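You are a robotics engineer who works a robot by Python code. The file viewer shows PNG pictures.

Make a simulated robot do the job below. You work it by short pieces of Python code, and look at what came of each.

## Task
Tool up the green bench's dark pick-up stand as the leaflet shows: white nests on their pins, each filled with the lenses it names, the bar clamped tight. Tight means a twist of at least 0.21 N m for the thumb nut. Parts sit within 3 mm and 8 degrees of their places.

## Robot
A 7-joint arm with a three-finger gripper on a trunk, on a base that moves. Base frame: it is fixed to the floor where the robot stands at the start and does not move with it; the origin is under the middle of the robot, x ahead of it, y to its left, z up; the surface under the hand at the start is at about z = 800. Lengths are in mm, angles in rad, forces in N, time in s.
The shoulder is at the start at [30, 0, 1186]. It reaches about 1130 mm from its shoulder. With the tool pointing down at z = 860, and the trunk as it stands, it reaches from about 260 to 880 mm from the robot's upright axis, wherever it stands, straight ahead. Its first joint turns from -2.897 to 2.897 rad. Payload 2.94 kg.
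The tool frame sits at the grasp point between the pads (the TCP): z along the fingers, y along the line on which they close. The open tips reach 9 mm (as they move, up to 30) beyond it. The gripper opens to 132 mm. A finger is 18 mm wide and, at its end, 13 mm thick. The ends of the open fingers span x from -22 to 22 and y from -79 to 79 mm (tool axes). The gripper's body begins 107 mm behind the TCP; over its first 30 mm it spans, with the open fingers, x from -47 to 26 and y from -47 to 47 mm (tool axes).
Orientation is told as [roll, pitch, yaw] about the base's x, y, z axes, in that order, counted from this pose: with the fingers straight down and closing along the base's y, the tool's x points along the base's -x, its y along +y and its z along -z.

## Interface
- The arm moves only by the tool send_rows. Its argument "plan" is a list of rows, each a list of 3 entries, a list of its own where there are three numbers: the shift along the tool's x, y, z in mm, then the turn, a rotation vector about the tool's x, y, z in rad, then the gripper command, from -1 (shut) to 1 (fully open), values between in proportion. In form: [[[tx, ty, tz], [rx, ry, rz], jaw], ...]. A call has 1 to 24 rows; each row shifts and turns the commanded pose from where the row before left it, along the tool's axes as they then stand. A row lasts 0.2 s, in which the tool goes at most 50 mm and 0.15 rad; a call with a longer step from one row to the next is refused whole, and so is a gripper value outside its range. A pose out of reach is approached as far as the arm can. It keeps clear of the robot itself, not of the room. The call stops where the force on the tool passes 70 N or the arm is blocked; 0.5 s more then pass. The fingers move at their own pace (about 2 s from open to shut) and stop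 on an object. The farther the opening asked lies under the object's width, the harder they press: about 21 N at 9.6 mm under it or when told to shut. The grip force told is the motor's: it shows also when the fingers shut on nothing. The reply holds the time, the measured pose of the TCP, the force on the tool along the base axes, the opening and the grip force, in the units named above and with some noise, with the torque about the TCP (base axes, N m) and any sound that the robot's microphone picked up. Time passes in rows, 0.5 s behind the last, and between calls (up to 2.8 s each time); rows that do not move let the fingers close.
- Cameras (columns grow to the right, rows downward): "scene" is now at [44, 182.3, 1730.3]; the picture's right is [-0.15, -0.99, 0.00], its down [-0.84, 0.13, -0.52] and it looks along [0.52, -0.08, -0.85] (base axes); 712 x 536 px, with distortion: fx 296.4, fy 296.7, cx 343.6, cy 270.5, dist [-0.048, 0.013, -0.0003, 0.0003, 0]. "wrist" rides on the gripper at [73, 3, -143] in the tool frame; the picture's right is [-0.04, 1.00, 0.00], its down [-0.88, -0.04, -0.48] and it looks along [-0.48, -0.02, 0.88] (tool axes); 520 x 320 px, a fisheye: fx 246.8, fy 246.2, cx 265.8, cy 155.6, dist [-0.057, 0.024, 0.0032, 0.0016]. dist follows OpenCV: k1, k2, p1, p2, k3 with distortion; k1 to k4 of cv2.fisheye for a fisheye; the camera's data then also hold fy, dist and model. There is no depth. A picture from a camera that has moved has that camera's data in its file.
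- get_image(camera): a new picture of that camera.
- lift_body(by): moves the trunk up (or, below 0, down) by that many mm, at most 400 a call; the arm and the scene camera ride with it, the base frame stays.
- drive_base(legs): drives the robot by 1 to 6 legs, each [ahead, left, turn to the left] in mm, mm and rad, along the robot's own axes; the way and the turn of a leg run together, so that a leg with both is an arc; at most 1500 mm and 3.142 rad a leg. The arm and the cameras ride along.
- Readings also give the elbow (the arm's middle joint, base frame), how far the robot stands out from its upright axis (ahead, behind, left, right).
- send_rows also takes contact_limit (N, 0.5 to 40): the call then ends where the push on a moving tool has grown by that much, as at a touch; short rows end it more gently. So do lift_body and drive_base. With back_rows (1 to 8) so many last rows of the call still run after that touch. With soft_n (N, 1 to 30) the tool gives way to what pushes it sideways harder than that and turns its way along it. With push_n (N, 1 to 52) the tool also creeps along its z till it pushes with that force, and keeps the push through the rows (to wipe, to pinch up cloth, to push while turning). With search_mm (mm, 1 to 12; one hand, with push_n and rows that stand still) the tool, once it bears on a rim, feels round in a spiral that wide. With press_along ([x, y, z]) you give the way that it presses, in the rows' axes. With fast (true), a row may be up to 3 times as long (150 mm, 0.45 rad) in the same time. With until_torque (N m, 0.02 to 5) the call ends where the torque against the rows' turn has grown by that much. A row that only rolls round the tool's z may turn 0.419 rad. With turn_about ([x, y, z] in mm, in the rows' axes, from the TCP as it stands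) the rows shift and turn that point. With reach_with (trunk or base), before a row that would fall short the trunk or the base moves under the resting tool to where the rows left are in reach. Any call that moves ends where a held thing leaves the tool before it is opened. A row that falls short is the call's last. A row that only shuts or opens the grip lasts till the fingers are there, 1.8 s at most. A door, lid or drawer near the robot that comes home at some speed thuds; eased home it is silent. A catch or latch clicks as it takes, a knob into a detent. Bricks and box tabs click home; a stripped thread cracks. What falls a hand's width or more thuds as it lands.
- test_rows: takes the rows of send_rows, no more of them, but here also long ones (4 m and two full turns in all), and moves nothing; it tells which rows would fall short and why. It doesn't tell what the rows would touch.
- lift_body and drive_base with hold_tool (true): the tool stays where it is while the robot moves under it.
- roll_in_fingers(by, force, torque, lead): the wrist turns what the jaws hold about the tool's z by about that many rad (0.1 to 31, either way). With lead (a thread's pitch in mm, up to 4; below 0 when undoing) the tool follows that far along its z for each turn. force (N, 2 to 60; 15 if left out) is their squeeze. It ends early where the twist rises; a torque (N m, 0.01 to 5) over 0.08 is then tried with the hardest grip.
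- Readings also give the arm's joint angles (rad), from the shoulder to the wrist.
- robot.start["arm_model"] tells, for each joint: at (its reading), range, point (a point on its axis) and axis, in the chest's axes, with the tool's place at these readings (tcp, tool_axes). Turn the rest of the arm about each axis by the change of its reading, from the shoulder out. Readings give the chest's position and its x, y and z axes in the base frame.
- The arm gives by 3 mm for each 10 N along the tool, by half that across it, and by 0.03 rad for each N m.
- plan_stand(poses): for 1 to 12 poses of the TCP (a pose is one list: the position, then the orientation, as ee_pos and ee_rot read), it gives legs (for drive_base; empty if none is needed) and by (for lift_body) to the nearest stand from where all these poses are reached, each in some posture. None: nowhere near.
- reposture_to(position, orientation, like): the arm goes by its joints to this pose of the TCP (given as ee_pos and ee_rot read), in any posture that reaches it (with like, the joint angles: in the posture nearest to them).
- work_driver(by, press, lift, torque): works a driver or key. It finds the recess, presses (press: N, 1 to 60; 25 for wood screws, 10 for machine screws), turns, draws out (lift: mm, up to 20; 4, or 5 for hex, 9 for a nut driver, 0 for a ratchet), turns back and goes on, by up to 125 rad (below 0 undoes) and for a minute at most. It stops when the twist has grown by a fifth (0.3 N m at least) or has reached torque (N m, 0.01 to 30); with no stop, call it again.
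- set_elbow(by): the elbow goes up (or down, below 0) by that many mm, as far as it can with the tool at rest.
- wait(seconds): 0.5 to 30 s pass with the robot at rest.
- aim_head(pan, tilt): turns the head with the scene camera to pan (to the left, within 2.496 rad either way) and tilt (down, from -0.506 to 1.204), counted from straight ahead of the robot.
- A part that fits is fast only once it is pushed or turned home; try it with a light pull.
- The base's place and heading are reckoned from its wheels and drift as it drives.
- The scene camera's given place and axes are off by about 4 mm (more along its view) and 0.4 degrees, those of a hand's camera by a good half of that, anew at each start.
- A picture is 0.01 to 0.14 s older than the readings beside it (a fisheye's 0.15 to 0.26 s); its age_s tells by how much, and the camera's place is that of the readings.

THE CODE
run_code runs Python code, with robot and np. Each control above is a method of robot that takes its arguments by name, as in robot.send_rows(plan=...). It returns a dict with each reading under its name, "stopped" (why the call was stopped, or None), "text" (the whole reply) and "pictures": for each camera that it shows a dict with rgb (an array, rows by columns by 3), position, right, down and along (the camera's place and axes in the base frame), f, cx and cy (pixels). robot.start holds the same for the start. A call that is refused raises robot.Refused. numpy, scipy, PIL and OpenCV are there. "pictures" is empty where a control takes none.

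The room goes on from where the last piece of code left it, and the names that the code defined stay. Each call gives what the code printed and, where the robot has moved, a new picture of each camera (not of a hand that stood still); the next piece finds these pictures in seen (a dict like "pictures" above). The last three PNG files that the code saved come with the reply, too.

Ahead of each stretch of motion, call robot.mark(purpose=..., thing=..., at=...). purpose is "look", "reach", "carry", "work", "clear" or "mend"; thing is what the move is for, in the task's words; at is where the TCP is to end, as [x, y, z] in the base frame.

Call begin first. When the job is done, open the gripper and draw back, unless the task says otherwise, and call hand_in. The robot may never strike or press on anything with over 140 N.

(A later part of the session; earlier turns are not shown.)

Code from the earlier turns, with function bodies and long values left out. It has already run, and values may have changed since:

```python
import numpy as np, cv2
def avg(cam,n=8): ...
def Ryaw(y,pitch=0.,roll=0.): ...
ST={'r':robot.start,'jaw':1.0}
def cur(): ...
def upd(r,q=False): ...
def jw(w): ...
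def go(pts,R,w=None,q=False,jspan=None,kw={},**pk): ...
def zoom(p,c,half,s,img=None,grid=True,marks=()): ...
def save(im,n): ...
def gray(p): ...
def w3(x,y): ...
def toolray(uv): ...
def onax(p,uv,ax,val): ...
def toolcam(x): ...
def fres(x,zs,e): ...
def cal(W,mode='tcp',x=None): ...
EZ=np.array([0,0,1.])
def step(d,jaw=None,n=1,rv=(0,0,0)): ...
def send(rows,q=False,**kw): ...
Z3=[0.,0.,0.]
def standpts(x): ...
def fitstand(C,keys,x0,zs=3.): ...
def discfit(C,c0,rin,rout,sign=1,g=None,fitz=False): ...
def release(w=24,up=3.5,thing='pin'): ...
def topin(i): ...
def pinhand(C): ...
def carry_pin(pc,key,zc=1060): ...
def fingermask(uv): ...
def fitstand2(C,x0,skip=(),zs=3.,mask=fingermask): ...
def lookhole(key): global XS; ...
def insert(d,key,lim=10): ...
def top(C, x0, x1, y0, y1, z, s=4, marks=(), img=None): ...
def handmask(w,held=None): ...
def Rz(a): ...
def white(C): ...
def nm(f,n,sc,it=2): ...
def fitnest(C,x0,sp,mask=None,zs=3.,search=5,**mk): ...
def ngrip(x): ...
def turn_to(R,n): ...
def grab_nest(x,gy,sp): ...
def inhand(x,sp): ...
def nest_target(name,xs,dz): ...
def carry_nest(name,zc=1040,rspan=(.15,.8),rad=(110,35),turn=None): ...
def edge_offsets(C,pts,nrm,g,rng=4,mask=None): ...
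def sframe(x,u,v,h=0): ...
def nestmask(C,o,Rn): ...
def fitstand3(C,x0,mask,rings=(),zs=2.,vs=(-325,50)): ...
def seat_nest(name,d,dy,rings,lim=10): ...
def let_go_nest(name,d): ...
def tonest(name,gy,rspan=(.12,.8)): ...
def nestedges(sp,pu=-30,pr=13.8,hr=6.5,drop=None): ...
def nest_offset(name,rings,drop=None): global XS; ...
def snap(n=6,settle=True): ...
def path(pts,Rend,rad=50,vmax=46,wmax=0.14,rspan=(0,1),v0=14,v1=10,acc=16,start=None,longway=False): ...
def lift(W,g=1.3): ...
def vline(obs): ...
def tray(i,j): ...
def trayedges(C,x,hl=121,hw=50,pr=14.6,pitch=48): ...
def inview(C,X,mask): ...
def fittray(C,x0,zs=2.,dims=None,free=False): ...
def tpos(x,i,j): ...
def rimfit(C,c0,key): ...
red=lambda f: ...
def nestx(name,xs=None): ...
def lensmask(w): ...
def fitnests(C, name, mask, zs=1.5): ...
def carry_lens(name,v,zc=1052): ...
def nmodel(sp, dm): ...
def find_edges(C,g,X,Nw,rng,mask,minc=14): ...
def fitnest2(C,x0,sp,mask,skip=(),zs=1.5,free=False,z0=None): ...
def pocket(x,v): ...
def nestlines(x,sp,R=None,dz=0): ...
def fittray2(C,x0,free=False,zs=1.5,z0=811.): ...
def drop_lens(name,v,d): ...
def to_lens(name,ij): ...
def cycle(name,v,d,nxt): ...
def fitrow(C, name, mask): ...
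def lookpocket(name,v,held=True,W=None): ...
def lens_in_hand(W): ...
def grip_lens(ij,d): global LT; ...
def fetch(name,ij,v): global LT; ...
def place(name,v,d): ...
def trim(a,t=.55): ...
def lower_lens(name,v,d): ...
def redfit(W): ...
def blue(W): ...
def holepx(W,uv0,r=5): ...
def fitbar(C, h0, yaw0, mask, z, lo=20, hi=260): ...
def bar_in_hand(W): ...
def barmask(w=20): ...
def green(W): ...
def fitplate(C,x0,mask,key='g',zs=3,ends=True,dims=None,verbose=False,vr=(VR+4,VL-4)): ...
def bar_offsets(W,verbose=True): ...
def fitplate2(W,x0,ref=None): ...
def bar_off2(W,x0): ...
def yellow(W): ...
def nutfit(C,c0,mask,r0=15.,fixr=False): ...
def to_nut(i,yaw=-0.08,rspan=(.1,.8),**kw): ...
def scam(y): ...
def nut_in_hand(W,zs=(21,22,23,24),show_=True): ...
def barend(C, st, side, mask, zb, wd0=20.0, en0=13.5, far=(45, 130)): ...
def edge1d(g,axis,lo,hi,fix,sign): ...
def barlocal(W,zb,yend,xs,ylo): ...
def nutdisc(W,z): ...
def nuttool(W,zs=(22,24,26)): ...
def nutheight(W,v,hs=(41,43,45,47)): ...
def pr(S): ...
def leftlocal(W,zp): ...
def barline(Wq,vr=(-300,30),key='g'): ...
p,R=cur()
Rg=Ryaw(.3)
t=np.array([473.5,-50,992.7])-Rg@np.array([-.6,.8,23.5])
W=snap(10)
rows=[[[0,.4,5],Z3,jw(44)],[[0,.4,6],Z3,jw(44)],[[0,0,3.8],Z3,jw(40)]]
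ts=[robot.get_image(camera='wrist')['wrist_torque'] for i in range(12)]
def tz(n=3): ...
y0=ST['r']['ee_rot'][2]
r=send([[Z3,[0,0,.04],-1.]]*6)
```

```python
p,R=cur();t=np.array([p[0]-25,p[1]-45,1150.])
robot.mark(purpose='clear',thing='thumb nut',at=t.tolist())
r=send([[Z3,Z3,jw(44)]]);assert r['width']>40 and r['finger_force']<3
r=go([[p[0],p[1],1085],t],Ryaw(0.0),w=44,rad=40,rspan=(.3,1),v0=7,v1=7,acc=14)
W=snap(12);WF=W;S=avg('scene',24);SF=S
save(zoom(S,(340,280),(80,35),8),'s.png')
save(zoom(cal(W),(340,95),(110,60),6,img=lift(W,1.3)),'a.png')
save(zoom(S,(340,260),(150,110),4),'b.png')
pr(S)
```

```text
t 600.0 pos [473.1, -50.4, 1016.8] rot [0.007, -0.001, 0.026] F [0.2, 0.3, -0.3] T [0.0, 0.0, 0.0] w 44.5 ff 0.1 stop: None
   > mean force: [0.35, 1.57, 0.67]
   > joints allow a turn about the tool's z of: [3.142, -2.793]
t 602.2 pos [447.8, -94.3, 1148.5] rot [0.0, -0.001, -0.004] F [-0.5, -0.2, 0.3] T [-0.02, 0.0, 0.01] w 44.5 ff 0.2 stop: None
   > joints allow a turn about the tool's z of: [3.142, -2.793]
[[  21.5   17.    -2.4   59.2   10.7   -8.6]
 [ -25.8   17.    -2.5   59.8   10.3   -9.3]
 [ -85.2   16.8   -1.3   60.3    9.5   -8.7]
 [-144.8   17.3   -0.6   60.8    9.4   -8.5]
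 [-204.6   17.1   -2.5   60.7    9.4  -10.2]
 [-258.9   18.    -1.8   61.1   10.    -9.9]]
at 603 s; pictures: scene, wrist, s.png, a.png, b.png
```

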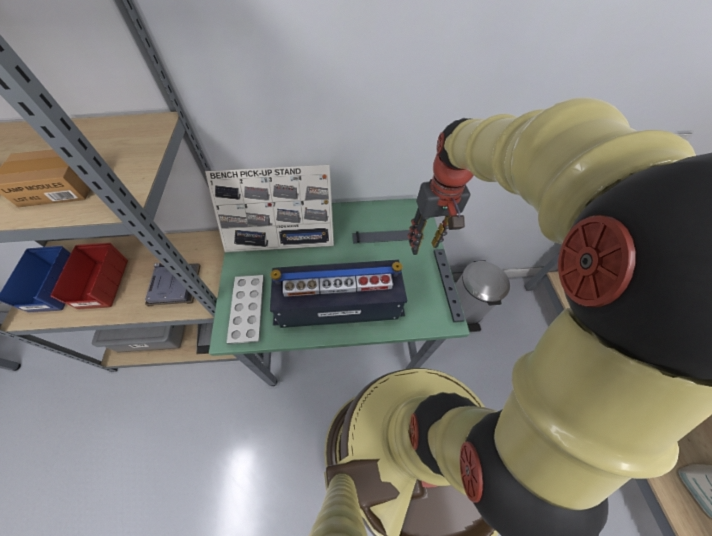

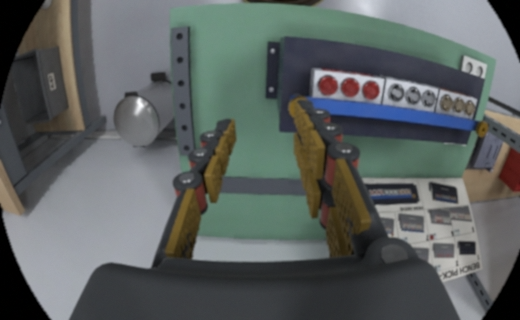

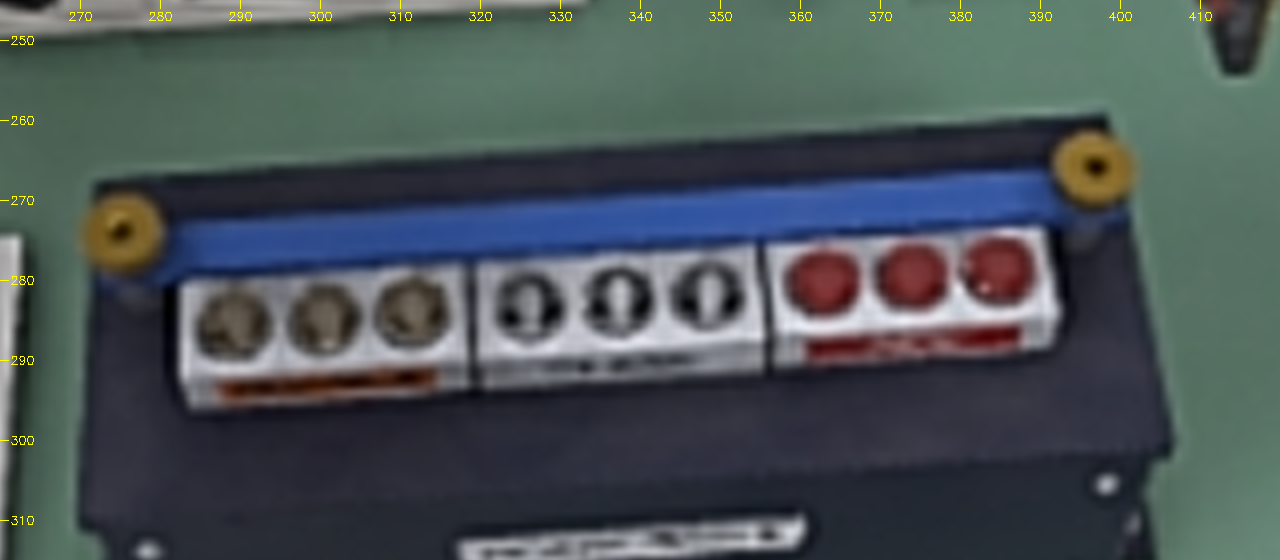

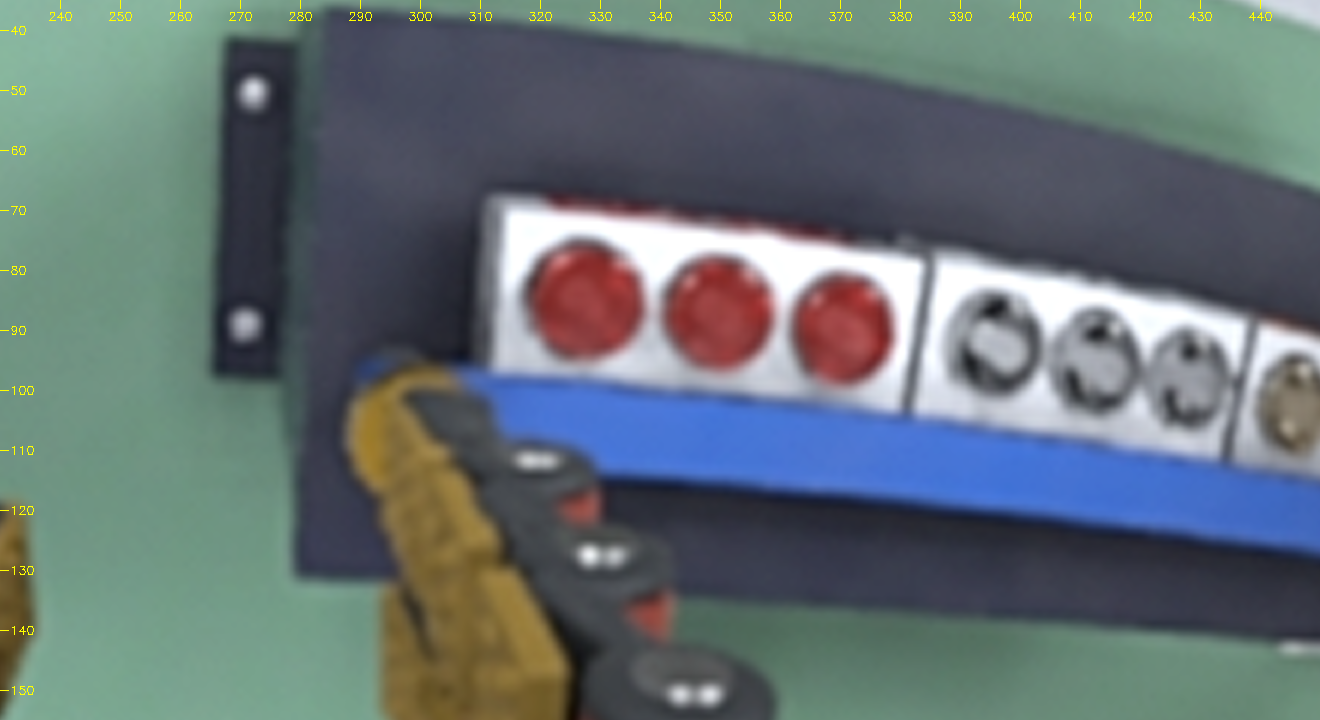

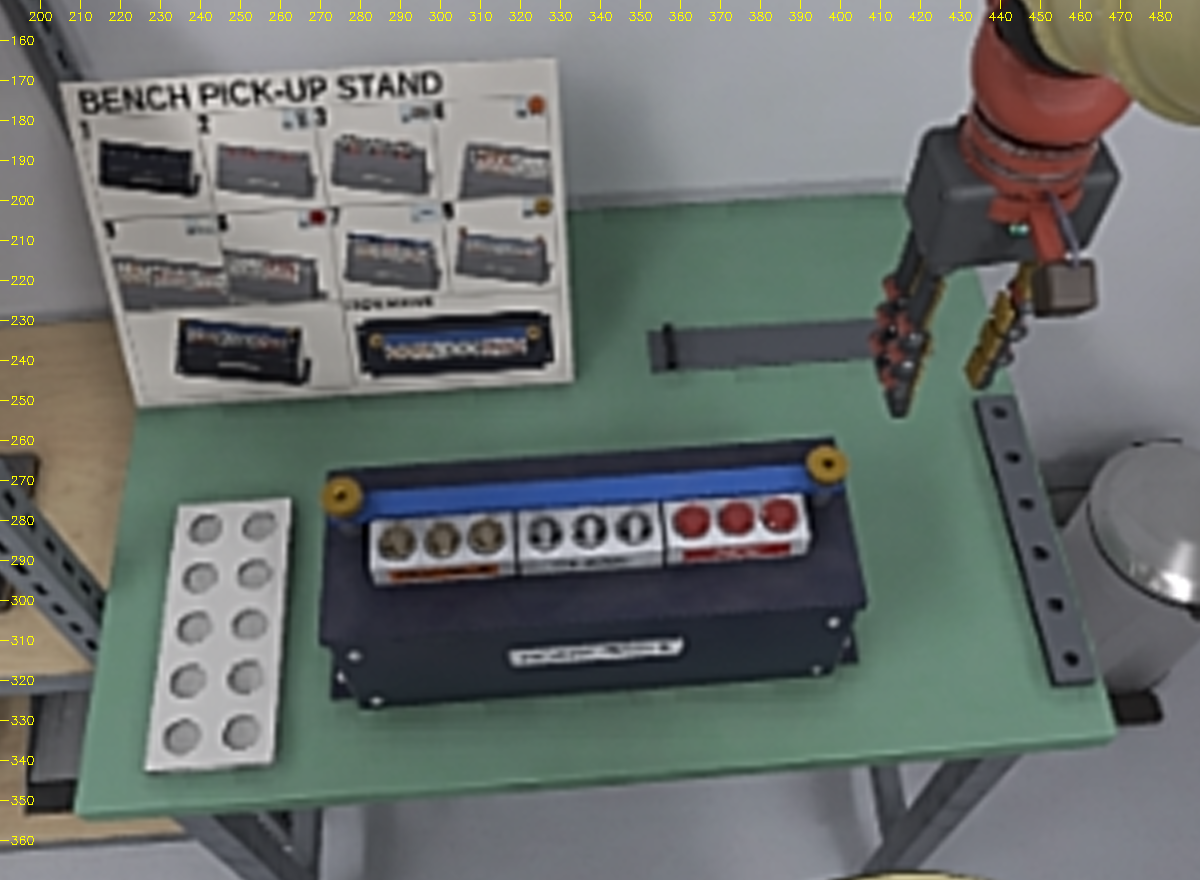

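Request:
hand_in()

```text
Handed in.
```

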